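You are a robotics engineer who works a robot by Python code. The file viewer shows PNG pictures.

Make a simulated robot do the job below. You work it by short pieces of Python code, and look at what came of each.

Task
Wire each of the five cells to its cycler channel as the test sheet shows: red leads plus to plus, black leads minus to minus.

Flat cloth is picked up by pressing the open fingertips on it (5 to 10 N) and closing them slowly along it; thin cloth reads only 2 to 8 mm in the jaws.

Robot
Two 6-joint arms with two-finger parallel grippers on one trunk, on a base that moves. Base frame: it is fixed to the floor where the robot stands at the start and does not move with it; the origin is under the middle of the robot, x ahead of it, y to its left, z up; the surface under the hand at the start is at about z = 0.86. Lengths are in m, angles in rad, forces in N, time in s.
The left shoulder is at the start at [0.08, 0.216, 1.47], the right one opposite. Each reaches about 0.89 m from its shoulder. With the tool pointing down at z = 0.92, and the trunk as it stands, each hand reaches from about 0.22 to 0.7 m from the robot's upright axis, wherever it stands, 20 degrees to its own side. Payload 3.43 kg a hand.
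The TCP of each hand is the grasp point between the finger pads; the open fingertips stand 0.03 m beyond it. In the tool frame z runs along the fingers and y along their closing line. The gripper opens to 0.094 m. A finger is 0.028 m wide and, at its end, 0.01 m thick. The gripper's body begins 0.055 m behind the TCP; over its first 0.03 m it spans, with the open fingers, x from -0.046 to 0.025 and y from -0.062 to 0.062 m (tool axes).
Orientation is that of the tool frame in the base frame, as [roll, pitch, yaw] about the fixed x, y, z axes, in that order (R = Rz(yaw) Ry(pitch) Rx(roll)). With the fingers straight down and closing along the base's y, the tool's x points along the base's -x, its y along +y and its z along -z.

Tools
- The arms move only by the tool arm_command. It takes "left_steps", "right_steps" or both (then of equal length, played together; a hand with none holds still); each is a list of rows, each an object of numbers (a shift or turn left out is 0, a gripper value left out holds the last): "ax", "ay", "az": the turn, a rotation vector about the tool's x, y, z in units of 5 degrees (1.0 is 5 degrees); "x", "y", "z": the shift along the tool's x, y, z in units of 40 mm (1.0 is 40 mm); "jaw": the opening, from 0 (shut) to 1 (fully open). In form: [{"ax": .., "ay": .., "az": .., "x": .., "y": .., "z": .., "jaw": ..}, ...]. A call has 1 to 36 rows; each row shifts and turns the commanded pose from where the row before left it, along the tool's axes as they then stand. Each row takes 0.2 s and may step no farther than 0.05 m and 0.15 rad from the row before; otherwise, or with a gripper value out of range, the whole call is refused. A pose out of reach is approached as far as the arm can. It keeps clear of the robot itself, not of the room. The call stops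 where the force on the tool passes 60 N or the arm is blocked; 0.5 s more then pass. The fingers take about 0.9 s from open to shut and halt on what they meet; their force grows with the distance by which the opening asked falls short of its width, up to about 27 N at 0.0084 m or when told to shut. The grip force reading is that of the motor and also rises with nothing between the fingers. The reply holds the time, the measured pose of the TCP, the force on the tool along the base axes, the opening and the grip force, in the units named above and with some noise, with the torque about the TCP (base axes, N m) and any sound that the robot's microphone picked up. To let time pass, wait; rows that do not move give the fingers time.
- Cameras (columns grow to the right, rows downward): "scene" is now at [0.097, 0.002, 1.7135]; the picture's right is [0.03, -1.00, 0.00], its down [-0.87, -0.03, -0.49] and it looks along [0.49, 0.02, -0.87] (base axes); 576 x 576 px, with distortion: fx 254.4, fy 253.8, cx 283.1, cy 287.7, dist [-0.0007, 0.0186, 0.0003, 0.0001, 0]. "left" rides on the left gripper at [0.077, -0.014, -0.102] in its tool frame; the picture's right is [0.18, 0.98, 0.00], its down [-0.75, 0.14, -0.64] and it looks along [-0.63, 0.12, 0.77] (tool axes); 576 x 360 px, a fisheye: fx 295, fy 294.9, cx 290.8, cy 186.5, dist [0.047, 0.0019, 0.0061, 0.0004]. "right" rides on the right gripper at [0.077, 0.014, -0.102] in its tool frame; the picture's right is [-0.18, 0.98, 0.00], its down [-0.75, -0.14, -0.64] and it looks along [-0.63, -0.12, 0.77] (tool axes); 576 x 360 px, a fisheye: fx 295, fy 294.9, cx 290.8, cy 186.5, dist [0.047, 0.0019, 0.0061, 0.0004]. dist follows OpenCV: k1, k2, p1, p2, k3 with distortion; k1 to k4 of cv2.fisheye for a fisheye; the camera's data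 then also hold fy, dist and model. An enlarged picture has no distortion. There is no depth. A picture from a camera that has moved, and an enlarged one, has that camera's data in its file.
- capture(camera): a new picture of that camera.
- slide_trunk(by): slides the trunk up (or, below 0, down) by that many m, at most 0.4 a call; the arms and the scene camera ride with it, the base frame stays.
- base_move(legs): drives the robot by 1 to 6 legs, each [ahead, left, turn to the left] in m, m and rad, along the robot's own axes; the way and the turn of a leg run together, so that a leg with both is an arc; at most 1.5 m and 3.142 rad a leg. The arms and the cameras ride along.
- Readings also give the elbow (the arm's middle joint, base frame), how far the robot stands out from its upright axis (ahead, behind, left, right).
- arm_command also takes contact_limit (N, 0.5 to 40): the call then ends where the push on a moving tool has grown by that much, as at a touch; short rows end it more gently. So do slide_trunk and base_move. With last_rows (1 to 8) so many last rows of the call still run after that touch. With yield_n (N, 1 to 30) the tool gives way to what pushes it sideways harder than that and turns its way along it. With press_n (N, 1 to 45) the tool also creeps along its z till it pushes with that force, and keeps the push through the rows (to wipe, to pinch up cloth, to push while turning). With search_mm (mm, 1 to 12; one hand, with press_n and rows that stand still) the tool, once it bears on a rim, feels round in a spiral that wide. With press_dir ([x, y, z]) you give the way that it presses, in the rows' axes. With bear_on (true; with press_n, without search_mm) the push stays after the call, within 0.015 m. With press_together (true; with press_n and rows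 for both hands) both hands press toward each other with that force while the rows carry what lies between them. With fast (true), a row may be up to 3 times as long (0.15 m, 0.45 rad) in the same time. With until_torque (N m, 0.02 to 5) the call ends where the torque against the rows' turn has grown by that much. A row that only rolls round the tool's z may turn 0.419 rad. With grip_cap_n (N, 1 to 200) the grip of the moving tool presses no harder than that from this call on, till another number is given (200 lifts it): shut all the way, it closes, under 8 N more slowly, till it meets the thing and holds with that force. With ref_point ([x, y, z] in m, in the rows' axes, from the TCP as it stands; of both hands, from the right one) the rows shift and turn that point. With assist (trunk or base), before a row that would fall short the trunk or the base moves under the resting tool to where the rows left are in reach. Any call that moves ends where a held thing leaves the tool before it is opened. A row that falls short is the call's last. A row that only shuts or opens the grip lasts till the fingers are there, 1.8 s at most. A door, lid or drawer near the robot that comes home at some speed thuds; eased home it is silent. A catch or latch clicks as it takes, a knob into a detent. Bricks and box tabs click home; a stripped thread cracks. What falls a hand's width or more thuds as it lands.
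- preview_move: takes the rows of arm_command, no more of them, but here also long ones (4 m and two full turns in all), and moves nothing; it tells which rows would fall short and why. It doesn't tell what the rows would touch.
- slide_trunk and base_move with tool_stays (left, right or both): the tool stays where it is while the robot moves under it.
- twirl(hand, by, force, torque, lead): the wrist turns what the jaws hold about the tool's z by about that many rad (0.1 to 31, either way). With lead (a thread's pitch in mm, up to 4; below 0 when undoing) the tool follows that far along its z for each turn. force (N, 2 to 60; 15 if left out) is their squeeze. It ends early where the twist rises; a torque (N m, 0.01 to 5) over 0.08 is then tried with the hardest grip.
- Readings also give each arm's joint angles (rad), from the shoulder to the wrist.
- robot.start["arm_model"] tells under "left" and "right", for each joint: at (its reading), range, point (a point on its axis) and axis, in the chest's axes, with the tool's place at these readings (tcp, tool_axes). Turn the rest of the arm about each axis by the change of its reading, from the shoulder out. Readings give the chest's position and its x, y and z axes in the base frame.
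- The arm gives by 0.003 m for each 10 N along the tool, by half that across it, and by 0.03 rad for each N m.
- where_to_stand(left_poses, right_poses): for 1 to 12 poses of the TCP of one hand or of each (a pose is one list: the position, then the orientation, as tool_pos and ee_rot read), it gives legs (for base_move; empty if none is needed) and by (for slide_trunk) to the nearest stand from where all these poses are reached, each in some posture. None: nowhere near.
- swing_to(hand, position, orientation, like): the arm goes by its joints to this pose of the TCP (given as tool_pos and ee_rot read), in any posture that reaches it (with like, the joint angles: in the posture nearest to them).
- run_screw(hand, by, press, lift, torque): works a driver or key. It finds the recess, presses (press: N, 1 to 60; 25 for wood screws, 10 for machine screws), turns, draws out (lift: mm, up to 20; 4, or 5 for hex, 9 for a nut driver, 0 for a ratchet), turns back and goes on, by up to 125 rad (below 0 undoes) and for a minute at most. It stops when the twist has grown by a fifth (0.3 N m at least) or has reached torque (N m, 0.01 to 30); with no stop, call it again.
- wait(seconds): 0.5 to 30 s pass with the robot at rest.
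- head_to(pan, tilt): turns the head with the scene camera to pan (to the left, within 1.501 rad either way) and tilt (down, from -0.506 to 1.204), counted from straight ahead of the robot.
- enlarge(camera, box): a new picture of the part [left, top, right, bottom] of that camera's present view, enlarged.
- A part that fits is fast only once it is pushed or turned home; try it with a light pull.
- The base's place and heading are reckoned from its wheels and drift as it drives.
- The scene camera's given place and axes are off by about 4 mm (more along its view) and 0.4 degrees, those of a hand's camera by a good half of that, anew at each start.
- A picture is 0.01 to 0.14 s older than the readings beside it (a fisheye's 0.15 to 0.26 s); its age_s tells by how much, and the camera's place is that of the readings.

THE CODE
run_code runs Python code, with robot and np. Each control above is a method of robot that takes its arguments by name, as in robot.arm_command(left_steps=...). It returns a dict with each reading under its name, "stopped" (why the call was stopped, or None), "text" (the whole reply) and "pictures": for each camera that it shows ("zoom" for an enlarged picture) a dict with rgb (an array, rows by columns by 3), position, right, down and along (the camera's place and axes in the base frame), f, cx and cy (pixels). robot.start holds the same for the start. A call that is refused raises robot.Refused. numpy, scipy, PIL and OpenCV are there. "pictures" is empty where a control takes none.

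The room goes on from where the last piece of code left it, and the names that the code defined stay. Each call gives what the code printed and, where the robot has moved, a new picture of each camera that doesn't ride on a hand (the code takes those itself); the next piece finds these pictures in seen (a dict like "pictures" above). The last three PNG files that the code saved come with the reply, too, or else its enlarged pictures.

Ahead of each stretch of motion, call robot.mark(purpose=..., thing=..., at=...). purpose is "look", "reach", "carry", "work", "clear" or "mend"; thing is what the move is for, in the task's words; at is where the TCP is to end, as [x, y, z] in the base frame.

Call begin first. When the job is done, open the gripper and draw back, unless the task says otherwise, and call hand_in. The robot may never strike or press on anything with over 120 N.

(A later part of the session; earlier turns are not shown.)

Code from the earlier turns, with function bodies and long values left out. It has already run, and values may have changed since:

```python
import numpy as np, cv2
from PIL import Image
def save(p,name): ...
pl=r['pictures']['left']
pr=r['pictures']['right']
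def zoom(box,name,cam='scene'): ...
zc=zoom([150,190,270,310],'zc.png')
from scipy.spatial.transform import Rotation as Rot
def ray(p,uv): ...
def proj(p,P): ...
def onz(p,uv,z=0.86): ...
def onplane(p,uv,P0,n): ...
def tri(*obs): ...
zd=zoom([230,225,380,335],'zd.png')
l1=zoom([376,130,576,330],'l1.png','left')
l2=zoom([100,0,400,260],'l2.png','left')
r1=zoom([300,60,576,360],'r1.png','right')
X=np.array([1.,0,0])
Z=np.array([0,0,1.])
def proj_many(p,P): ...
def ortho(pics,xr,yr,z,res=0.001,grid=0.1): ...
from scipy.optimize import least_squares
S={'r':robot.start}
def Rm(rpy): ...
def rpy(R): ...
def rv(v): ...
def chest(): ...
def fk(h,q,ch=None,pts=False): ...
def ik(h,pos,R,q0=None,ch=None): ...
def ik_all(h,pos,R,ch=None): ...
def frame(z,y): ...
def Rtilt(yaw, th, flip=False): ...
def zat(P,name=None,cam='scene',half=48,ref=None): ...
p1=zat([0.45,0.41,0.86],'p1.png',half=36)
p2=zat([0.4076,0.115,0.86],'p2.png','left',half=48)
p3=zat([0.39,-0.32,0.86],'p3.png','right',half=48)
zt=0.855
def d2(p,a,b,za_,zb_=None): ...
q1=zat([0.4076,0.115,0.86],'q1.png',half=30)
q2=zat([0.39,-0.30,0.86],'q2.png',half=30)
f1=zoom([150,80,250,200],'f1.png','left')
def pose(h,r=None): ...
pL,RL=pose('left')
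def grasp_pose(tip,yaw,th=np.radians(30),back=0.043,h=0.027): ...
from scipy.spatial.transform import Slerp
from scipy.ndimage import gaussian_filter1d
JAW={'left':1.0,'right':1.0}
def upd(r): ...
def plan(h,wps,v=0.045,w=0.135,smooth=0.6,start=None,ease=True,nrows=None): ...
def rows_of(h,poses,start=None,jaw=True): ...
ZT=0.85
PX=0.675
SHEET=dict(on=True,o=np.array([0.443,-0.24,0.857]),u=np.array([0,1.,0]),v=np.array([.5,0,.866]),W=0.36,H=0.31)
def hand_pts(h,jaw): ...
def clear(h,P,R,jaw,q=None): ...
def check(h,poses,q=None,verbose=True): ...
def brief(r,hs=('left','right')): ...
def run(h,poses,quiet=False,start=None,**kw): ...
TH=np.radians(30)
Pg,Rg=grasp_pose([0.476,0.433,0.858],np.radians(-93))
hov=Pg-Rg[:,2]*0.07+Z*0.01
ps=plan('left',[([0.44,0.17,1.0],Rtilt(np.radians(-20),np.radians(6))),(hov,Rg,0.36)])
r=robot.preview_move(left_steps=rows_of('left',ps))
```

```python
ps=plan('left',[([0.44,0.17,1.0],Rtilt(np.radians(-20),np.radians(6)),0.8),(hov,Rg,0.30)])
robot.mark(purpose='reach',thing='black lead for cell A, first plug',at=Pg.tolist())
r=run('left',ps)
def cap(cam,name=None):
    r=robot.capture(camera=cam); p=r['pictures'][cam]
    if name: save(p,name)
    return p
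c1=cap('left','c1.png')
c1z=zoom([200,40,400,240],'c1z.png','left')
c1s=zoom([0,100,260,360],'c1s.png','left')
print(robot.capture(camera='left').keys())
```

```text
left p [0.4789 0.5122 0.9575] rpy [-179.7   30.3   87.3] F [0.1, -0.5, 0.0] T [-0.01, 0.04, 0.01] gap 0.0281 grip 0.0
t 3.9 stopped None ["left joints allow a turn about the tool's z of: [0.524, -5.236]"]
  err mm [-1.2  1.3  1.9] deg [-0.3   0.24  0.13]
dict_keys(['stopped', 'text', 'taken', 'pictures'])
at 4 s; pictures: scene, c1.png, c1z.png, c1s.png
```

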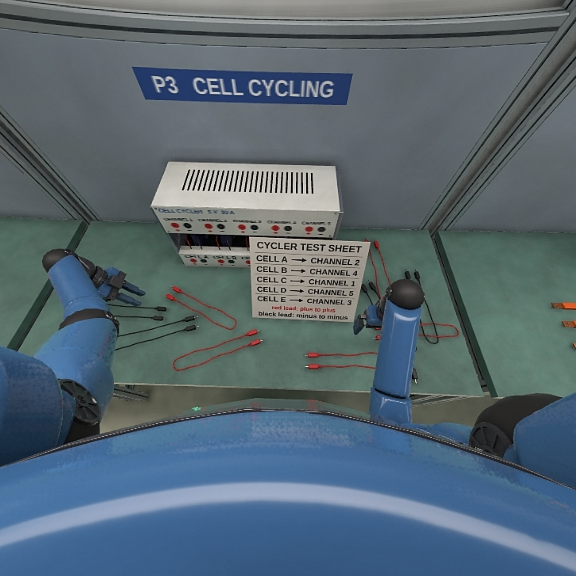

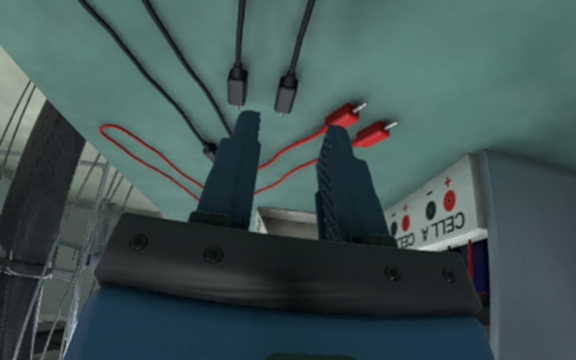

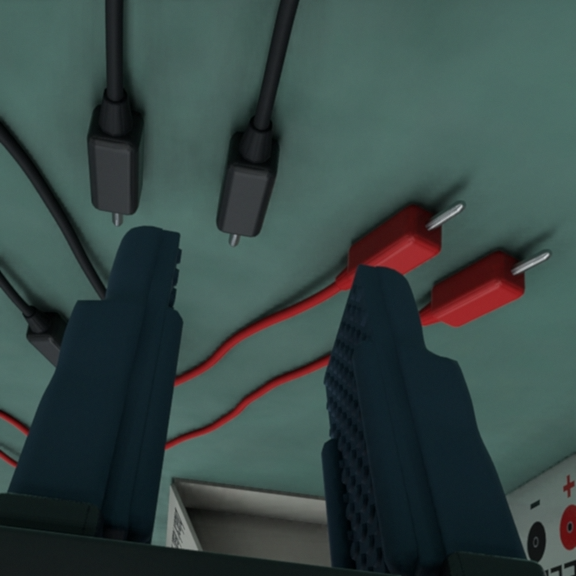

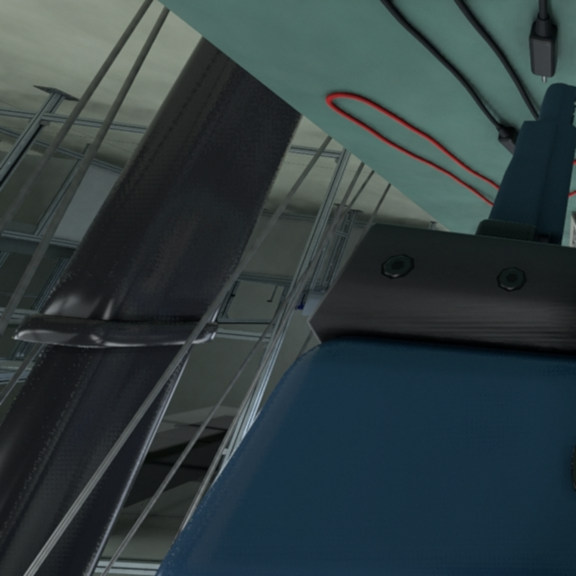

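```python
s1=zoom([245,175,345,275],'s1.png','left')
s2=zoom([240,50,336,146],'s2.png','left')
s3=zoom([380,140,500,260],'s3.png','left')
s4=zoom([240,225,380,335],'s4.png')
```

```text
at 4 s; pictures: s2.png, s3.png, s4.png
```

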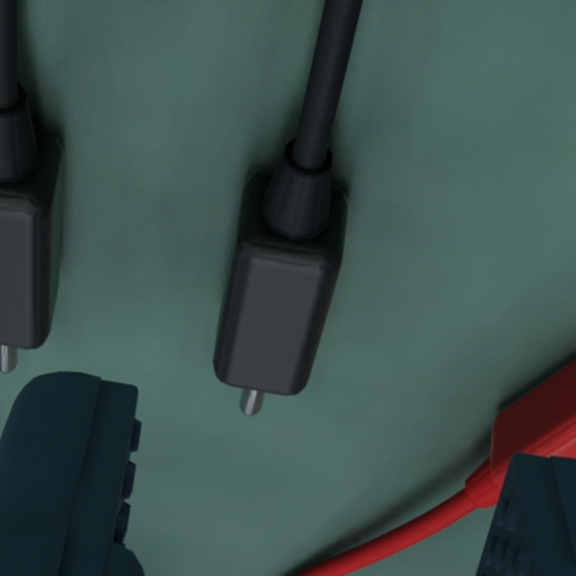

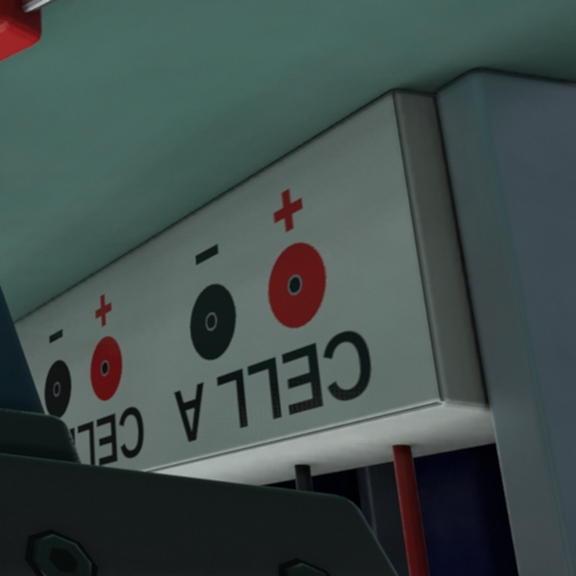

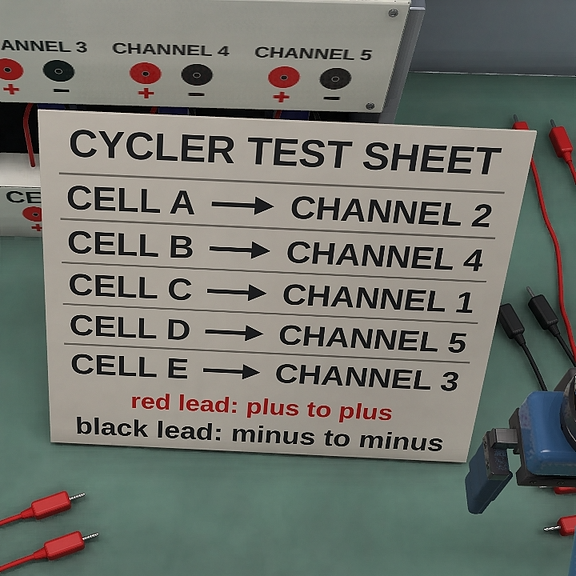

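View /workdir/runs/start0/s1.png

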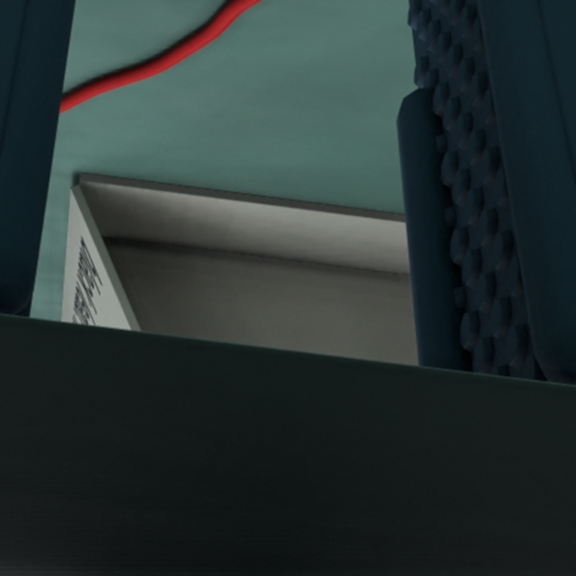

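```python
for uv in [(78,174),(402,215),(105,240),(408,272)]: print(uv,onz(s1,uv,0.852))
# observations: name -> list of (cam, pic, uv)
OBS={}
def ob(name,cam,p,uv):
    OBS.setdefault(name,[]).append((cam,{k:v for k,v in p.items() if k!='rgb'},np.array(uv,float)))
ob('b1a','scene',p1,(250,235)); ob('b1a','left',s2,(250,415))
ob('b1b','scene',p1,(226,312)); ob('b1b','left',s2,(8,373))
ob('r1a','scene',p1,(259,51)); ob('r1a','left',c1z,(550,254)); ob('r1a','left',l1,(372,241))
ob('r1b','scene',p1,(207,112)); ob('r1b','left',c1z,(464,204))
ob('A+','scene',zc,(207,338)); ob('A+','left',s3,(294,285)); ob('A+','left',l1,(208,348))
ob('A-','scene',zc,(256,340)); ob('A-','left',s3,(210,321))
ob('B+','scene',zc,(339,342)); ob('B+','left',s3,(105,368))
ob('B-','scene',zc,(388,344)); ob('B-','left',s3,(57,387))
ob('pTL','scene',zc,(137,305)); ob('pTL','left',l1,(293,408)); ob('pTL','left',s3,(443,402))
ob('pBL','scene',zc,(171,364)); ob('pBL','left',l1,(229,311)); ob('pBL','left',s3,(392,90))
ob('r2a','scene',q1,(352,297)); ob('r2a','left',p2,(104,199))
ob('r2b','scene',q1,(384,390)); ob('r2b','left',l2,(473,28))
ob('r4','scene',q2,(279,293)); ob('r4','right',p3,(426,290))
ob('shBL','scene',s4,(51,441)); ob('shBL','left',p2,(192,520))
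ob('shBR','scene',zd,(473,449)); ob('shBR','right',r1,(54,173))
for i,(a,b) in enumerate([((283,367),(379,249)),((286,330),(409,315)),((289,291),(443,386)),((292,252),(481,468))]):
    ob('ar%d'%i,'scene',zd,a); ob('ar%d'%i,'right',r1,b)
ob('ar0','left',l2,(108,321))
ob('b2b','scene',p1,(489,368)); 
ob('b2a','scene',p1,(479,293)); ob('b2a','left',l1,(355,56))
ob('b1a','left',l1,(482,127))
for k,o in OBS.items():
    if len(o)>1: print(k,*tri(*[(p,uv) for c,p,uv in o]))
```

```text
(78, 174) [0.4529 0.0863 0.852 ]
(402, 215) [0.5656 0.0846 0.852 ]
(105, 240) [ 0.4639 -0.0037  0.852 ]
(408, 272) [0.5837 0.0034 0.852 ]
b1a [0.4724 0.425  0.868 ] [0.003254186045216066, 0.001824467015491198, 0.003196063124016627]
b1b [0.4346 0.4278 0.87  ] [0.002175748163877239, 0.002175748163877365]
r1a [0.5675 0.4444 0.8681] [0.0032240565591570534, 0.0015338134632899194, 0.003155596880034229]
r1b [0.5325 0.4627 0.8709] [0.0005346270616271579, 0.0005346270616272085]
A+ [0.6673 0.3672 0.9007] [0.0038226193550508834, 0.001893308703892912, 0.003290665499094648]
A- [0.6647 0.3297 0.9024] [0.0012681569649207387, 0.0012681569649206944]
B+ [0.6653 0.2622 0.9022] [0.0009419670056930282, 0.0009419670056929154]
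B- [0.6655 0.2224 0.9012] [0.0007644226312127342, 0.0007644226312127951]
pTL [0.6687 0.4102 0.9415] [0.003826441684389172, 0.003202775305328817, 0.002095011185542419]
pBL [0.6676 0.4102 0.8619] [0.0034394202485450226, 0.0030066067275891653, 0.0015997560549110012]
r2a [0.408  0.0902 0.851 ] [0.0015238071148657424, 0.001523807114865773]
r2b [0.3712 0.0751 0.8574] [0.0016245664617259234, 0.0016245664617258746]
r4 [ 0.392  -0.3014  0.8498] [0.0021107950604993203, 0.0021107950604994236]
shBL [0.4594 0.1263 0.844 ] [0.0006378625589787838, 0.0006378625589788071]
shBR [ 0.447  -0.2387  0.8596] [0.0005145622869927093, 0.0005145622869927475]
ar0 [ 0.4876 -0.0565  0.9383] [0.0007549719001254899, 0.00040483288700949113, 0.0010334989018906625]
ar1 [ 0.5067 -0.0568  0.9714] [0.0005702158180779381, 0.0005702158180779637]
ar2 [ 0.5259 -0.0568  1.0038] [0.00013005813865327065, 0.00013005813865359344]
ar3 [ 0.5443 -0.0572  1.0362] [9.568710905426743e-05, 9.568710905413366e-05]
b2a [0.4501 0.3214 0.8594] [0.0006633605036461392, 0.0006633605036463589]
at 4 s; pictures: none, as the robot has not moved
```

```python
for i in range(3):
    p=cap('left'); print(p['position'],p['along'],p['right'])
print(c1['position'],s2['position'],s3['position'],s3['along'])
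EXT={c:np.zeros(6) for c in ('scene','left','right')}
def corr(cam,p,e=None):
    """picture data with the fitted mount offset; the offset is in the axes of the plain camera (or tool)"""
    e=EXT[cam] if e is None else e
    B=p.get('B')
    Rw=B@rv(e[3:])@B.T
    q=dict(p); q['position']=np.array(p['position'])+B@e[:3]
    for k in ('right','down','along'): q[k]=Rw@np.array(p[k])
    return q
def basis(p): 
    B=np.stack([p['right'],p['down'],p['along']],1); U,_,Vt=np.linalg.svd(B); return U@Vt
print(pl['along'],l1['along'],l2['along'],p2['along'])
```

```text
[0.4707 0.63   1.0051] [ 0.0713 -0.9355 -0.346 ] [ 0.9894  0.1104 -0.0947]
[0.4707 0.63   1.0051] [ 0.0713 -0.9355 -0.346 ] [ 0.9894  0.1104 -0.0947]
[0.4707 0.63   1.0051] [ 0.0713 -0.9355 -0.346 ] [ 0.9894  0.1104 -0.0947]
[0.4707 0.63   1.0051] [0.4707 0.63   1.0051] [0.4707 0.63   1.0051] [ 0.0713 -0.9355 -0.346 ]
[ 0.6317  0.1173 -0.7663] [ 0.6317  0.1173 -0.7663] [ 0.6317  0.1173 -0.7663] [ 0.6317  0.1173 -0.7663]
at 4 s; pictures: none, as the robot has not moved
```

```python
def corr(cam,p,e=None,dp=None):
    e=EXT[cam] if e is None else e
    B=basis(p); Bn=B@rv(e[3:]); q=dict(p); q['position']=np.array(p['position'])+B@e[:3]
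    if dp is not None:
        q['position']=q['position']+dp[:3]; Bn=rv(dp[3:])@Bn
    q['right'],q['down'],q['along']=Bn.T
    return q
FLAT=['b1a','b1b','r1a','r1b','r2a','r2b','r4','b2a']
SOCK={}
for i,c in enumerate('ABCDE'):
    SOCK[c+'+']=(0,-0.11*i); SOCK[c+'-']=(0,-0.11*i-0.04); SOCK['%d+'%(i+1)]=(1,-0.11*i); SOCK['%d-'%(i+1)]=(1,-0.11*i-0.04)
for k,uv in zip(['1+','1-','2+','2-','3+','3-'],[(120,169),(179,171),(280,173),(339,175),(439,178),(499,180)]): ob(k,'scene',zc,uv)
for k,uv in zip(['4+','4-','5+','5-'],[(173,87),(222,89),(303,91),(351,92)]): ob(k,'scene',zd,uv)
PAN=np.array([0.668,0.37,0.90,0.,0.198,0.,0.11,0.04])  # x,y,z of A+, yaw, row height, dx of upper row, pitch, pair spacing
def sock(k,pan=None):
    pan=PAN if pan is None else pan
    row=SOCK[k][0]; i='ABCDE12345'.index(k[0])%5; s=-(pan[6]*i+(pan[7] if k[1]=='-' else 0))
    return np.array([pan[0]-s*np.sin(pan[3])+row*pan[5],pan[1]+s*np.cos(pan[3]),pan[2]+row*pan[4]])
ZPIN=0.866; PRIORS=[]
def bundle(verbose=True):
    global PAN,ZPIN
    names=[k for k,o in OBS.items() if k not in SOCK and len(o)>1]
    keys=sorted({(c,tuple(np.round(p['position'],5))) for o in OBS.values() for c,p,uv in o if c!='scene'})
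    X0=[tri(*[(corr(c,p),uv) for c,p,uv in OBS[k]])[0] for k in names]
    x0=np.r_[EXT['scene'],EXT['left'],EXT['right'],PAN,ZPIN,np.zeros(6*len(keys)),np.ravel(X0)]
    sig=np.r_[[.003,.003,.005],[.005]*3,[.0018,.0018,.0025],[.003]*3,[.0018,.0018,.0025],[.003]*3]
    o1=27;o2=27+6*len(keys)
    def f(x,rep=False):
        E=dict(scene=x[:6],left=x[6:12],right=x[12:18]); pan=x[18:26]; zp=x[26]
        D=x[o1:o2].reshape(-1,6); Pn=dict(zip(names,x[o2:].reshape(-1,3)))
        res=[x[:18]/sig,(D/np.r_[[.0005]*3,[.002]*3]).ravel(),[(pan[6]-.11)/.002,(pan[7]-.04)/.001,pan[5]/.005]]
        for fn in PRIORS: res.append(np.atleast_1d(fn(pan,zp,Pn)))
        cache={}
        for k,o in OBS.items():
            if k in SOCK: P=sock(k,pan)
            elif k in Pn: P=Pn[k]
            else: continue
            if k in FLAT: res.append([(P[2]-zp)/.0004])
            for c,p,uv in o:
                kk=(c,tuple(np.round(p['position'],5)),tuple(np.round(p['along'],5)))
                if kk not in cache: cache[kk]=corr(c,p,E[c],None if c=='scene' else D[keys.index(kk[:2])])
                q=dict(p); q.update({a:cache[kk][a] for a in ('position','right','down','along')})
                e=proj(q,P)-uv; res.append(e/1.5)
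                if rep and np.abs(e).max()>2.5: print('  resid',k,c,e.round(1))
        return np.concatenate(res)
    s=least_squares(f,x0,loss='soft_l1',f_scale=2,x_scale=1e-3,max_nfev=25)
    x=s.x; EXT['scene'],EXT['left'],EXT['right']=x[:6].copy(),x[6:12].copy(),x[12:18].copy(); PAN=x[18:26].copy(); ZPIN=x[26]
    C=np.linalg.pinv(s.jac.T@s.jac); sd=np.sqrt(np.diag(C))
    if verbose:
        f(x,True); print('cost',s.cost); 
        for c in EXT: print(c,(EXT[c][:3]*1e3).round(1),np.degrees(EXT[c][3:]).round(2))
        print('PAN',PAN,'sd',sd[18:26],'ZPIN',ZPIN,sd[26])
    return dict(zip(names,x[o2:].reshape(-1,3)))
PT=bundle()
for k,v in PT.items(): print(k,v)
```

```text
cost 10.026459685687225
scene [ 0.6 -0.6  4.3] [ 0.04  0.24 -0.18]
left [-0.5 -0.  -1.5] [-0.04  0.01 -0.08]
right [-0.5  0.3  0.4] [ 0.02 -0.06  0.26]
PAN [0.6674 0.3647 0.9003 0.0007 0.1945 0.0002 0.1077 0.04  ] sd [0.001  0.0011 0.0018 0.0034 0.0018 0.0016 0.0004 0.0004] ZPIN 0.8672497237457923 0.0016804521384049633
b1a [0.4719 0.4207 0.8674]
b1b [0.435  0.4223 0.8673]
r1a [0.5679 0.4412 0.8673]
r1b [0.5346 0.4576 0.867 ]
pTL [0.669  0.4076 0.9411]
pBL [0.6682 0.4078 0.8609]
r2a [0.405  0.0846 0.8672]
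r2b [0.3705 0.071  0.8673]
r4 [ 0.3875 -0.2989  0.8672]
shBL [0.4517 0.1179 0.8656]
shBR [ 0.446  -0.2403  0.8642]
ar0 [ 0.4886 -0.0585  0.9388]
ar1 [ 0.5069 -0.0602  0.9731]
ar2 [ 0.5261 -0.0599  1.005 ]
ar3 [ 0.5447 -0.0602  1.0371]
b2a [0.4474 0.3121 0.8673]
at 4 s; pictures: none, as the robot has not moved
```

```python
ZT=0.860; PX=0.667; SHEET['o']=np.array([0.446,-0.2403,0.8642])
PL,PW,PIN,REL=0.033,0.0144,0.014,0.010
def plug_model():
    # plug frame: x toward the pin, origin at the pin's tip
    r=0.002; B=[]
    dirs=[np.array([a,b,c],float) for a in (0,1,2) for b in (0,1,2) for c in (0,1,2) if a+b+c]
    for sx in (1,-1):
        for sy in (1,-1):
            for sz in (1,-1):
                s=np.array([sx,sy,sz]); c=np.array([-PIN-PL/2,0,0])+s*(np.array([PL,PW,PW])/2-r)
                B+=[c+r*s*d/np.linalg.norm(d) for d in dirs]
    a=np.linspace(0,6.283,12,endpoint=False)
    ring=lambda x,rr:[[x,rr*np.cos(t),rr*np.sin(t)] for t in a]
    return [np.array(B),np.array(ring(-PIN-PL,.0045)+ring(-PIN-PL-REL,.003)),np.array(ring(0,.0006)+ring(-.001,.0013)+ring(-PIN,.0013))]
PM=plug_model()
def Rz(y): return rv(Z*y)
def hulls(p,tip,R):
    return [cv2.convexHull(proj_many(p,m@R.T+tip).astype(np.float32))[:,0] for m in PM]
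def overlay(p,cam,plugs=(),pts=(),name=None,gain=1.0):
    q=corr(cam,p); im=np.clip(p['rgb'].astype(float)*gain,0,255).astype(np.uint8).copy()
    for tip,R in plugs:
        for hl in hulls(q,tip,R): cv2.polylines(im,[np.round(hl*16).astype(np.int32)],True,(255,255,0),1,cv2.LINE_AA,4)
    for P in pts:
        u=proj(q,P); cv2.drawMarker(im,(int(round(u[0])),int(round(u[1]))),(0,255,255),cv2.MARKER_CROSS,9,1)
    if name: Image.fromarray(im).save(name)
    return im
def pmask(p,col):
    im=cv2.GaussianBlur(p['rgb'].astype(np.float32),(0,0),1.0); r,g,b=im[...,0],im[...,1],im[...,2]
    if col=='red': return np.clip((r-g)/(r+g+10)*4+0.3,0,1)
    return np.clip(1-((g-r)/(g+r+10)-0.045)/0.07,0,1)*(r-g<15)*np.clip((120-g)/20,0,1)
def fit_flat(p,cam,col,tip,yaw,name=None):
    from scipy.optimize import minimize
    from scipy.ndimage import map_coordinates
    q=corr(cam,p); M=pmask(p,col)
    def score(x,sg,Ms):
        t=np.array([tip[0]+x[0]*1e-3,tip[1]+x[1]*1e-3,ZPIN]); c=t-Rz(yaw)[:,0]*0.03; R=Rz(yaw+x[2]*0.03); t=c+R[:,0]*0.03
        H=hulls(q,t,R); sc=0
        for i in (0,1):
            hl=H[i]; nx=np.roll(hl,-1,0); L=np.linalg.norm(nx-hl,axis=1); cs=np.r_[0,np.cumsum(L)]
            s=np.linspace(0,cs[-1],120 if i==0 else 40,endpoint=False); k=np.clip(np.searchsorted(cs,s,side='right')-1,0,len(L)-1)
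            T=(nx-hl)[k]/np.maximum(L[k],1e-6)[:,None]; Pp=hl[k]+T*(s-cs[k])[:,None]; N=np.stack([T[:,1],-T[:,0]],1)
            N*=np.sign(((Pp-hl.mean(0))*N).sum(1))[:,None]
            a=Pp-N*sg;b=Pp+N*sg
            sc+=(map_coordinates(Ms,a.T[::-1],order=1,mode='nearest')-map_coordinates(Ms,b.T[::-1],order=1,mode='nearest')).sum()
        return -sc/160,t,R
    ppm=np.linalg.norm(proj(q,tip)-proj(q,np.array(tip)+q['right']*1e-3)); x=np.zeros(3)
    for mm in (2.5,1.0,0.4):
        sg=max(mm*ppm,1.5); Ms=cv2.GaussianBlur(M.astype(np.float32),(0,0),sg*.7)
        s=minimize(lambda x:score(x,sg,Ms)[0],x,method='Nelder-Mead',options=dict(initial_simplex=x+np.r_[[np.zeros(3)],np.eye(3)*mm],xatol=.03,fatol=1e-4)); x=s.x
    sc,t,R=score(x,sg,Ms); yw=np.arctan2(R[1,0],R[0,0])
    print('fit',cam,'tip',t,'yaw %.1f'%np.degrees(yw),'score %.2f'%-sc)
    if name: overlay(p,cam,[(t,R)],name=name,gain=1.5)
    return t,yw
t,yw=fit_flat(s2,'left','black',PT['b1a'],np.radians(-93),'f1.png')
t2,yw2=fit_flat(p1,'scene','black',PT['b1a'],np.radians(-93),'f2.png')
```

```text
fit left tip [0.4731 0.4228 0.8672] yaw -92.5 score 0.19
fit scene tip [0.47   0.4188 0.8672] yaw -94.8 score 0.23
at 4 s; pictures: f1.png, f2.png
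```

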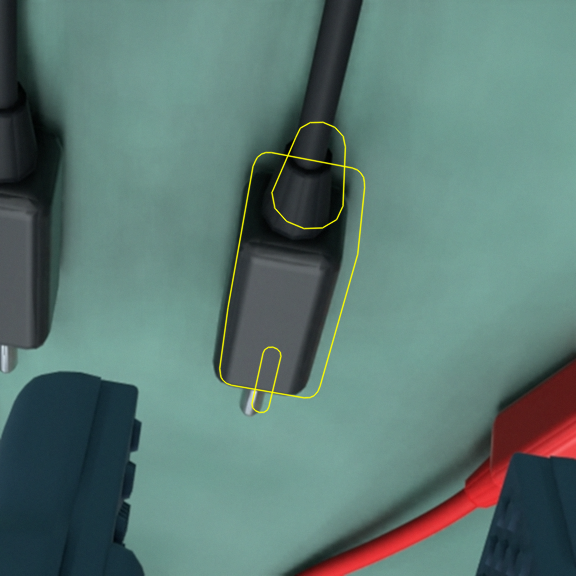

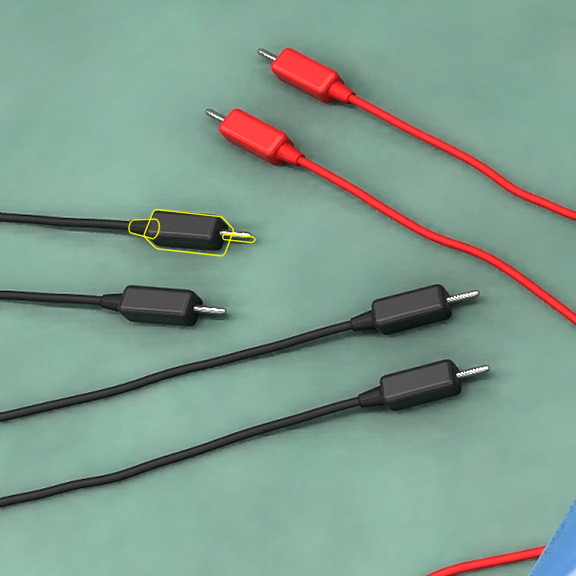

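```python
print(s2['rgb'][300,200:360:6].tolist())
print(p1['rgb'][200:262:3,185].tolist())
from scipy.optimize import minimize
from scipy.ndimage import map_coordinates
PH=0.014
def plug_model():
    r=0.0022; B=[]
    dirs=[np.array([a,b,c],float) for a in (0,1,2) for b in (0,1,2) for c in (0,1,2) if a+b+c]
    for sx in (1,-1):
        for sy in (1,-1):
            for sz in (1,-1):
                s=np.array([sx,sy,sz]); c=np.array([-PIN-PL/2,0,0])+s*(np.array([PL,PW,PH])/2-r)
                B+=[c+r*s*d/np.linalg.norm(d) for d in dirs]
    a=np.linspace(0,6.283,12,endpoint=False)
    ring=lambda x,rr:[[x,rr*np.cos(t),rr*np.sin(t)] for t in a]
    return [np.array(B),np.array(ring(-PIN-PL,.0044)+ring(-PIN-PL-REL,.0028)),np.array(ring(0,.0006)+ring(-.001,.0014)+ring(-PIN,.0014))]
PL,PW,PH,PIN,REL=0.032,0.014,0.014,0.014,0.0095; PM=plug_model()
def pmask(p,col):
    im=cv2.GaussianBlur(p['rgb'].astype(np.float32),(0,0),1.0); r,g,b=im[...,0],im[...,1],im[...,2]
    if col=='red': return np.clip((r-g)/(r+g+10)*2+0.3,0,1)
    return np.clip(1-(g-r-2)/22,0,1)*(r-g<15)*np.clip((130-g)/30,0,1)
fit_flat(s2,'left','black',PT['b1a'],np.radians(-93),'f1.png')
fit_flat(p2,'left','red',PT['r2a'],np.radians(-72),'f2.png')
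fit_flat(p3,'right','red',PT['r4'],np.radians(97),'f3.png')
fit_flat(p1,'scene','black',PT['b1a'],np.radians(-93))
```

```text
[[72, 99, 92], [72, 98, 92], [69, 95, 88], [65, 88, 82], [34, 50, 46], [28, 33, 35], [32, 37, 39], [43, 47, 50], [59, 62, 65], [60, 63, 66], [59, 63, 65], [60, 63, 66], [58, 61, 63], [61, 64, 66], [58, 62, 64], [58, 62, 64], [59, 62, 65], [58, 62, 64], [59, 63, 65], [43, 47, 49], [25, 27, 29], [28, 30, 31], [65, 82, 78], [69, 92, 86], [70, 94, 88], [72, 97, 91], [75, 100, 94]]
[[84, 109, 98], [85, 107, 98], [83, 105, 95], [80, 102, 92], [43, 53, 50], [42, 43, 43], [50, 51, 51], [51, 51, 52], [51, 50, 51], [51, 51, 51], [52, 51, 51], [72, 70, 70], [44, 45, 46], [22, 25, 25], [23, 30, 27], [18, 24, 23], [24, 33, 30], [62, 77, 70], [70, 88, 80], [73, 92, 83], [76, 95, 87]]
fit left tip [0.4718 0.4224 0.8672] yaw -92.3 score 0.27
fit left tip [0.4048 0.0846 0.8672] yaw -68.1 score 0.42
fit right tip [ 0.3873 -0.2994  0.8672] yaw 100.5 score 0.46
fit scene tip [0.4714 0.4207 0.8672] yaw -93.7 score 0.31
at 4 s; pictures: f1.png, f2.png, f3.png
```

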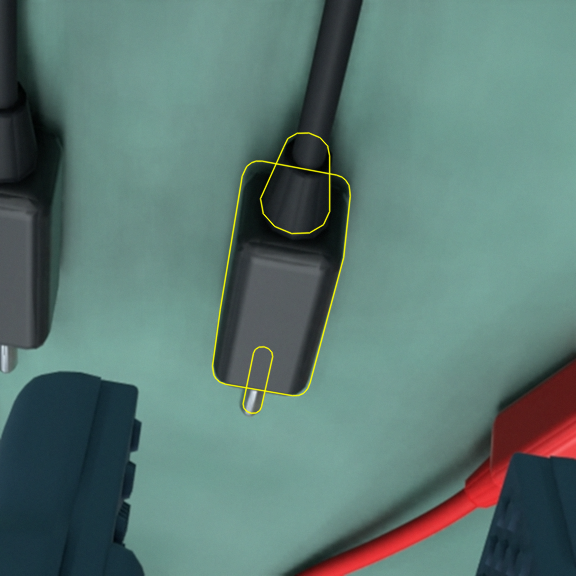

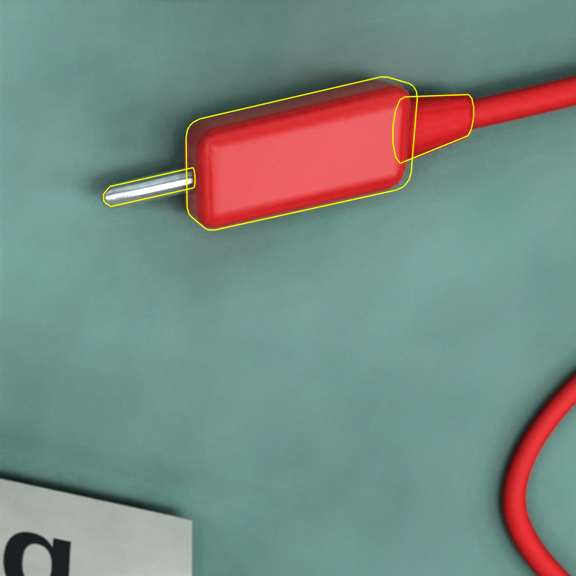

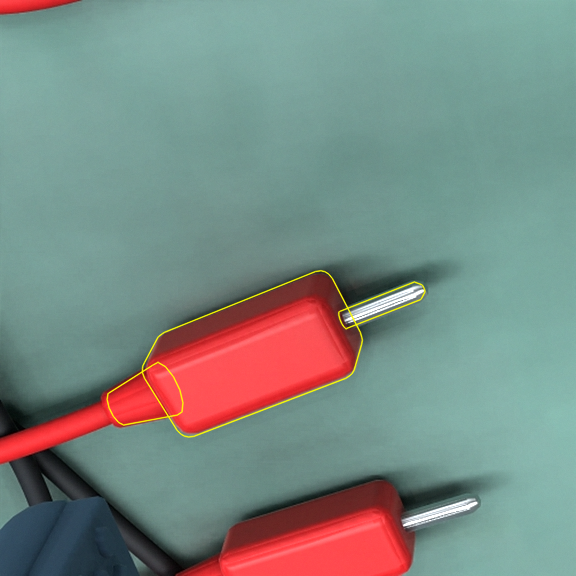

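```python
BACK,GH=0.044,0.0272
def grasp_pose(tip,yaw,th=TH,back=None,h=None):
    f=np.array([np.cos(yaw),np.sin(yaw),0]); return np.array(tip)-f*(back or BACK)+Z*(h or GH),Rtilt(yaw,th)
print('fk',fk('left',S['r']['left_joint angles'])[0],'meas',pose('left')[0],'cmd',hov)
tip=np.array([0.4717,0.4213,0.867]); yaw=np.radians(-93)
Pg,Rg=grasp_pose(tip,yaw); print(Pg)
robot.mark(purpose='reach',thing='black lead for cell A, first plug',at=Pg.tolist())
ps=plan('left',[(Pg-Rg[:,2]*0.025,Rg),(Pg,Rg)],v=0.02)
check('left',ps)
r=run('left',ps)
print('fk',fk('left',S['r']['left_joint angles'])[0])
g1=zoom([230,90,370,230],'g1.png','left')
g2=zat(Pg,'g2.png',half=30)
```

```text
fk [0.4789 0.5129 0.9571] meas [0.4789 0.5122 0.9575] cmd [0.4801 0.5109 0.9556]
[0.474  0.4652 0.8942]
left 5 rows; ik err 0.0000 dq 0.05 {'table': (0.001, 4), 'cycler': (0.133, 4), 'sheet': (0.319, 4)} q [ 0.72  0.6   0.    0.7   0.37 -1.68 -2.37]
left p [0.475  0.4647 0.8937] rpy [179.7  29.7  86.5] F [0.2, 0.0, 0.0] T [0.01, 0.02, -0.02] gap 0.0281 grip 0.0
t 5.3 stopped None ["left joints allow a turn about the tool's z of: [0.524, -5.236]"]
  err mm [ 1.  -0.5 -0.5] deg [ 0.3  -0.3  -0.32]
fk [0.4751 0.4656 0.8935]
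at 5 s; pictures: scene, g1.png, g2.png
```

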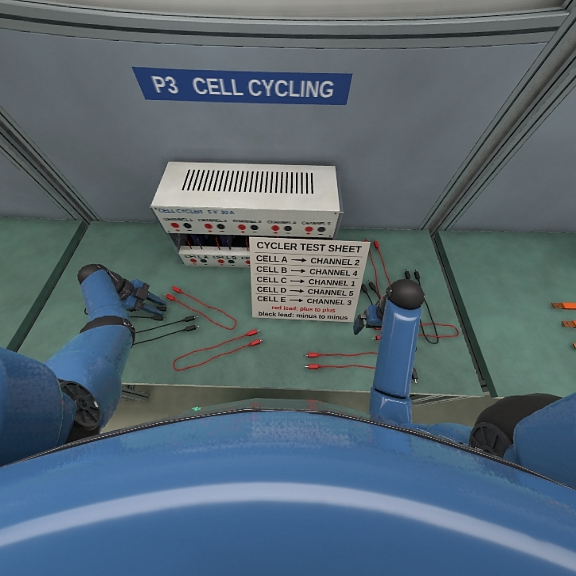

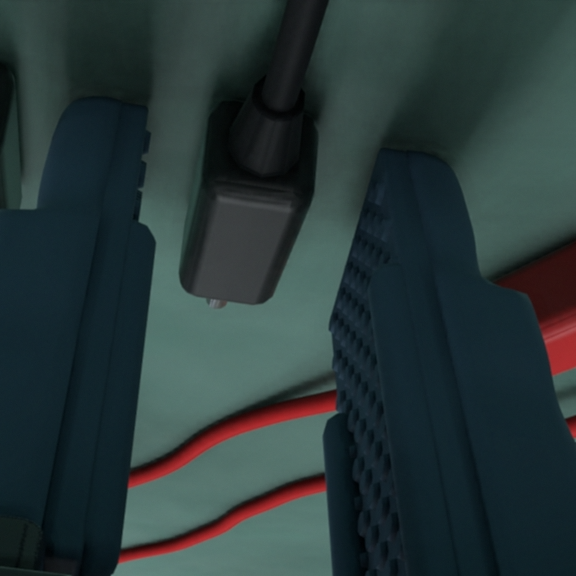

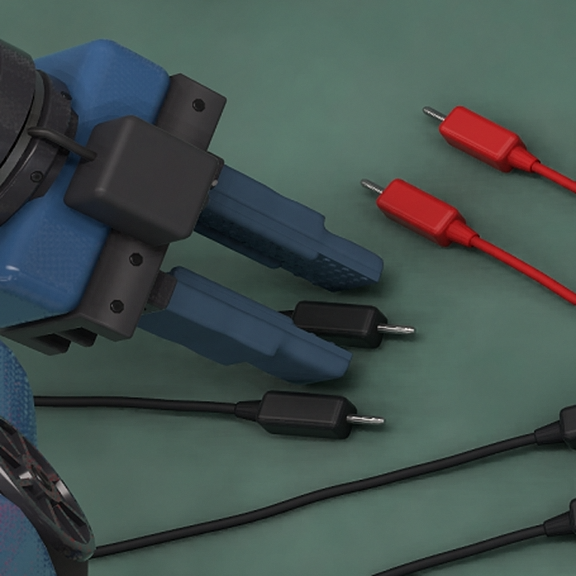

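```python
fit_flat(g1,'left','black',tip,yaw,'f1.png')
CMD={'left':None,'right':None}
def jaw(h,val,**kw):
    r=upd(robot.arm_command(**{h+'_steps':[dict(jaw=float(val))]},**kw)); JAW[h]=val; brief(r,(h,)); return r
r=jaw('left',0)
print('fk',fk('left',S['r']['left_joint angles'])[0])
g3=zoom([230,90,370,230],'g3.png','left')
```

```text
fit left tip [0.4693 0.4218 0.8672] yaw -92.1 score 0.18
left p [0.4748 0.4648 0.8936] rpy [179.7  29.7  86.5] F [-0.9, 0.4, 1.4] T [-0.02, 0.02, -0.02] gap 0.0133 grip 26.8
t 6.0 stopped None ["left joints allow a turn about the tool's z of: [0.524, -5.236]"]
fk [0.475  0.4664 0.8938]
at 6 s; pictures: scene, f1.png, g3.png
```

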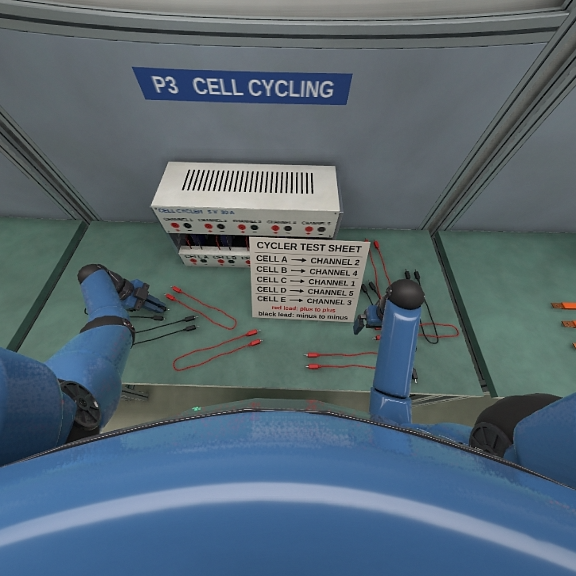

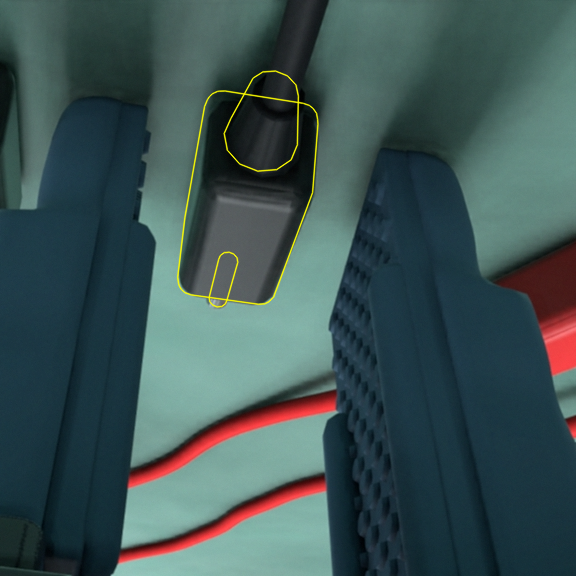

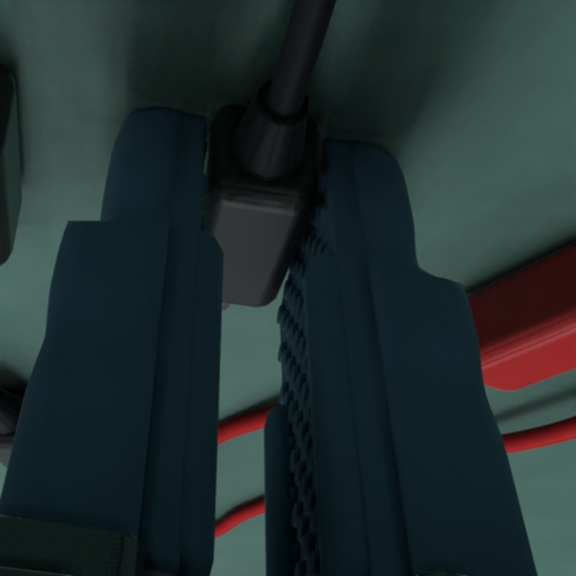

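```python
MOUNT={}
for h,p in (('left',pl),('right',pr)):
    P,R=pose(h,robot.start); MOUNT[h]=dict(position=R.T@(p['position']-P),right=R.T@p['right'],down=R.T@p['down'],along=R.T@p['along']); print(h,MOUNT[h])
def intool(h,p):
    q={k:v for k,v in p.items()}; q.update(MOUNT[h]); return q
def toolpose_of(h,p):
    R=basis(p)@basis(MOUNT[h]).T; return p['position']-R@MOUNT[h]['position'],R
for p,a,b in ((g1,(147,107),(379,150)),(g3,(206,115),(324,140))):
    q=corr('left',intool('left',p)); print([onplane(q,uv,[0,0,0.029],Z) for uv in (a,b)])
k1=zoom([340,70,440,170],'k1.png','right'); k2=zoom([140,90,240,190],'k2.png','right')
```

```text
left {'position': array([ 0.0791, -0.0139, -0.1026]), 'right': array([0.1828, 0.9832, 0.0011]), 'down': array([-0.7527,  0.1407, -0.6432]), 'along': array([-0.6325,  0.1167,  0.7657])}
right {'position': array([ 0.0766,  0.0132, -0.1006]), 'right': array([-0.1846,  0.9828,  0.0008]), 'down': array([-0.7545, -0.1411, -0.6409]), 'along': array([-0.6297, -0.119 ,  0.7676])}
[array([ 0.0143, -0.0154,  0.029 ]), array([0.014 , 0.0143, 0.029 ])]
[array([ 0.0146, -0.008 ,  0.029 ]), array([0.014 , 0.0072, 0.029 ])]
at 6 s; pictures: k1.png, k2.png
```

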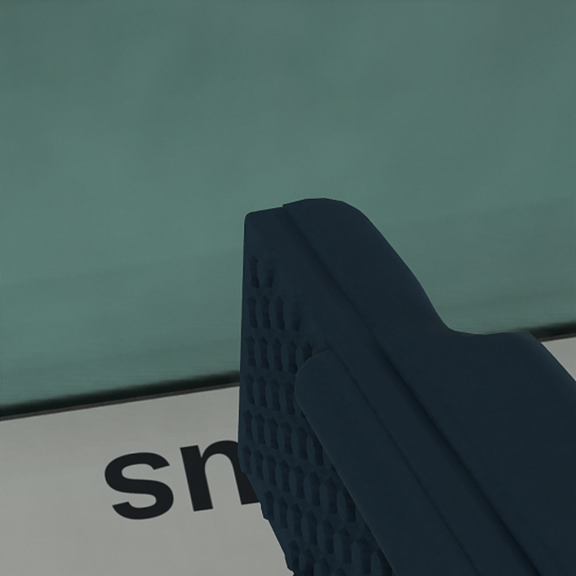

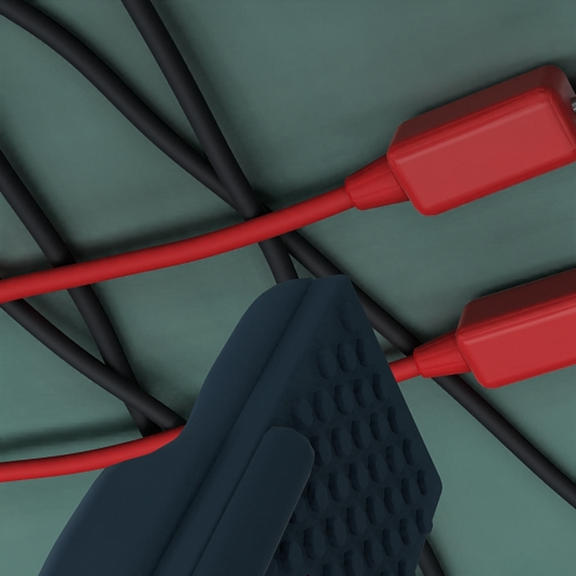

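```python
def rel(p,P,R): return R.T@(p['position']-P), np.degrees(Rot.from_matrix(R.T@basis(p)@basis(MOUNT['left']).T).as_rotvec())
print('start meas',rel(pl,*pose('left',robot.start)),'fk',rel(pl,*fk('left',robot.start['left_joint angles'],(np.array(robot.start['chest position']),np.array(robot.start['chest axes']).T))))
print('hover meas',rel(c1,np.array([0.4789,0.5122,0.9575]),Rm(np.radians([-179.7,30.3,87.3]))))
print('g1 meas',rel(g1,np.array([0.475,0.4647,0.8937]),Rm(np.radians([179.7,29.7,86.5]))))
print('g3 meas',rel(g3,*pose('left')),'fk',rel(g3,*fk('left',S['r']['left_joint angles'])))
print(g1['position'],g3['position'],g1['along'],g3['along'])
print(S['r']['text'])
print(robot.capture(camera='left')['text'])
p=cap('right'); print(p['position'],pr['position'],pose('right')[0],pose('right',robot.start)[0])
```

```text
start meas (array([ 0.0791, -0.0139, -0.1026]), array([-0.,  0.,  0.])) fk (array([ 0.0784, -0.0152, -0.1019]), array([-0.0004,  0.0048, -0.0233]))
hover meas (array([ 0.0772, -0.0143, -0.1002]), array([-0.1688,  0.2316, -0.0267]))
g1 meas (array([ 0.0776, -0.0168, -0.1021]), array([-0.0662,  0.0962, -0.0019]))
g3 meas (array([ 0.0777, -0.0166, -0.102 ]), array([-0.0175,  0.057 , -0.0018])) fk (array([ 0.0764, -0.0168, -0.1011]), array([-0.0127,  0.0598, -0.0325]))
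[0.4649 0.5835 0.9438] [0.4648 0.5836 0.9437] [ 0.0648 -0.9335 -0.3526] [ 0.0647 -0.9336 -0.3524]
time_s: 6.0
left_tool_pos: [0.4748, 0.4648, 0.8936]
left_ee_rot: [3.136, 0.518, 1.51]
left_force: [-0.9, 0.4, 1.4]
left_mean force: [-0.47, 0.24, 1.17]
left_wrist_torque: [-0.02, 0.02, -0.02]
left_finger_gap: 0.0133
left_gripper_force: 26.8
left_joint angles: [0.721, 0.606, 0.0, 0.693, 0.365, -1.67, -2.384]
left_elbow: [0.2584, 0.3717, 1.1938]
right_tool_pos: [0.3761, -0.2653, 0.9997]
right_ee_rot: [3.141, 0.003, -3.141]
right_force: [0.4, -0.5, -0.2]
right_mean force: [0.08, 0.3, -0.07]
right_wrist_torque: [0.02, 0.0, -0.03]
right_finger_gap: 0.0941
right_gripper_force: 0.0
right_joint angles: [0.168, -0.112, 0.0, 2.114, 0.0, -2.002, -0.168]
right_elbow: [0.0753, -0.2169, 1.1068]
left joints allow a turn about the tool's z of: [0.524, -5.236]
trunk travel left (down, up): [-0.801, 0.039]
robot x, y, heading: [-0.0001, -0.0004, 0.002]
stands out: [0.535, 0.332, 0.633, 0.328]
chest position: [0.0001, 0.0005, 1.4694]
chest axes: [[1.0, 0.0001, 0.0], [-0.0001, 1.0, -0.0001], [0.0, 0.0001, 1.0]]
head pan, tilt: [0.031, 1.056]
taken
[ 0.2992 -0.2522  1.1001] [ 0.2992 -0.2523  1.1003] [ 0.3761 -0.2653  0.9997] [ 0.3761 -0.2654  0.9999]
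at 6 s; pictures: none, as the robot has not moved
```

```python
import copy
for h,s in (('left',1),('right',-1)):
    al=np.array([-0.631,0.118*s,0.7667]); al/=np.linalg.norm(al); ri=np.array([0.118*s,0.631,0]); ri/=np.linalg.norm(ri)
    MOUNT[h]=dict(position=np.array([0.077,-0.014*s,-0.102]),right=ri,down=np.cross(al,ri),along=al)
print(MOUNT)
def repose(h,p,P,R):
    if 'given' not in p: p['given']={k:np.array(p[k]) for k in MOUNT[h]}
    p['position']=P+R@MOUNT[h]['position']
    for k in ('right','down','along'): p[k]=R@MOUNT[h][k]
    p['tcp']=(P,R); return p
known=[('left',pl['position'].copy(),pose('left',robot.start)),('right',pr['position'].copy(),pose('right',robot.start)),
 ('left',c1['position'].copy(),(np.array([0.4789,0.5122,0.9575]),Rm(np.radians([-179.7,30.3,87.3])))),
 ('left',g1['position'].copy(),pose('left'))]
def fix(c,p):
    for h,pos,(P,R) in known:
        if h==c and 'given' not in p and np.linalg.norm(p['position']-pos)<4e-4: repose(h,p,P,R)
ob('b1a','left',g1,(216,306)); ob('b1a_r','left',g1,(280,98)); ob('b1a_r','left',s2,(309,158)); ob('b1a_r','scene',p1,(130,226)); FLAT.append('b1a_r')
print('given'); OB0=copy.deepcopy(OBS); PT=bundle()
for o in OBS.values():
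    for c,p,uv in o: fix(c,p)
for p in (pl,l1,l2,p2,c1,c1z,s1,s2,s3,g1,g3): fix('left',p)
for p in (pr,r1,p3,k1,k2): fix('right',p)
print('tcp'); PT=bundle()
for p,a,b in ((g1,(147,107),(379,150)),(g3,(206,115),(324,140))):
    q=corr('left',intool('left',p)); print([onplane(q,uv,[0,0,0.029],Z) for uv in (a,b)])
print([onplane(corr('right',intool('right',p)),uv,[0,0,0.029],Z) for p,uv in ((k1,(246,213)),(k2,(349,279)))])
```

```text
{'left': {'position': array([ 0.077, -0.014, -0.102]), 'right': array([0.1838, 0.983 , 0.    ]), 'down': array([-0.7537,  0.1409, -0.642 ]), 'along': array([-0.631 ,  0.118 ,  0.7667])}, 'right': {'position': array([ 0.077,  0.014, -0.102]), 'right': array([-0.1838,  0.983 ,  0.    ]), 'down': array([-0.7537, -0.1409, -0.642 ]), 'along': array([-0.631 , -0.118 ,  0.7667])}}
given
cost 13.676583015573314
scene [ 0.7 -0.6  4.3] [ 0.    0.21 -0.2 ]
left [ 0.  -0.2 -2.1] [-0.03 -0.01 -0.13]
right [-0.3 -0.   0.1] [ 0.03 -0.05  0.25]
PAN [0.6664 0.365  0.9002 0.0007 0.1944 0.0006 0.1077 0.04  ] sd [0.001  0.001  0.0018 0.0034 0.0018 0.0016 0.0004 0.0004] ZPIN 0.8671668164510642 0.0016267068270805587
tcp
cost 11.69886506900838
scene [ 0.7 -0.7  3. ] [ 0.1   0.18 -0.19]
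left [-0.  -0.4 -3. ] [-0.03  0.04 -0.05]
right [-0.7  0.4  1.1] [ 0.02 -0.07  0.25]
PAN [0.6682 0.366  0.9013 0.0004 0.1944 0.0003 0.1079 0.04  ] sd [0.001  0.001  0.0018 0.0034 0.0018 0.0016 0.0004 0.0004] ZPIN 0.86819016220516 0.001642522086082576
[array([ 0.0137, -0.015 ,  0.029 ]), array([0.0133, 0.0148, 0.029 ])]
[array([ 0.014 , -0.0076,  0.029 ]), array([0.0134, 0.0076, 0.029 ])]
[array([0.0131, 0.0485, 0.029 ]), array([ 0.0127, -0.0484,  0.029 ])]
at 6 s; pictures: none, as the robot has not moved
```

```python
def cap(cam,name=None):
    p=robot.capture(camera=cam)['pictures'][cam]
    if cam!='scene': repose(cam,p,*pose(cam))
    if name: save(p,name)
    return p
def zoom(box,name=None,cam='scene'):
    p=robot.enlarge(camera=cam,box=[int(b) for b in box])['pictures']['zoom']
    if cam!='scene': repose(cam,p,*pose(cam))
    if name: save(p,name)
    return p
def zat(P,name=None,cam='scene',half=48):
    p=cap(cam); u,v=proj(corr(cam,p),P); h,w=p['rgb'].shape[:2]
    u=int(np.clip(round(u),half,w-half)); v=int(np.clip(round(v),half,h-half))
    return zoom([u-half,v-half,u+half,v+half],name,cam)
HELD={}
def hold(h,tipw):
    P,R=pose(h); t=R.T@(np.array(tipw)-P); t[1]=0; HELD[h]=t; print('tip in tool',t)
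hold('left',[0.4718,0.4215,ZPIN])
R0=Rtilt(0,TH)
def tcp_for(h,tipw,R=None):
    R=R0 if R is None else R
    return np.array(tipw)-R@HELD[h]
P,R=pose('left')
pre=tcp_for('left',sock('A-')-X*0.02); print(pre)
robot.mark(purpose='carry',thing='black lead to cell A minus',at=tcp_for('left',sock('A-')+X*0.014).tolist())
ps=plan('left',[(P+Z*0.04,R),([0.53,0.37,0.95],Rtilt(np.radians(-25),TH)),(pre-X*0.025+Z*0.003,R0),(pre,R0)],w=0.13)
check('left',ps)
r=run('left',ps)
h1=cap('left','h1.png'); h2=zoom([230,100,350,220],'h2.png','left'); h3=zat(sock('A-'),'h3.png',half=40)
```

```text
tip in tool [-0.0251  0.      0.0436]
[0.6047 0.326  0.9265]
left 15 rows; ik err 0.0000 dq 0.19 {'table': (0.019, 0), 'cycler': (0.035, 14), 'sheet': (0.144, 14)} q [ 0.25  0.23  0.    1.4   0.14 -1.12 -0.28]
left p [0.606  0.327  0.9246] rpy [ 179.9   29.9 -180. ] F [1.0, 0.2, 0.1] T [0.06, -0.01, -0.05] gap 0.0132 grip 26.8
t 9.5 stopped None ["left joints allow a turn about the tool's z of: [2.618, -3.142]"]
  err mm [ 1.3  1.  -1.9] deg [0.08 0.15 0.08]
at 9 s; pictures: scene, h1.png, h2.png, h3.png
```

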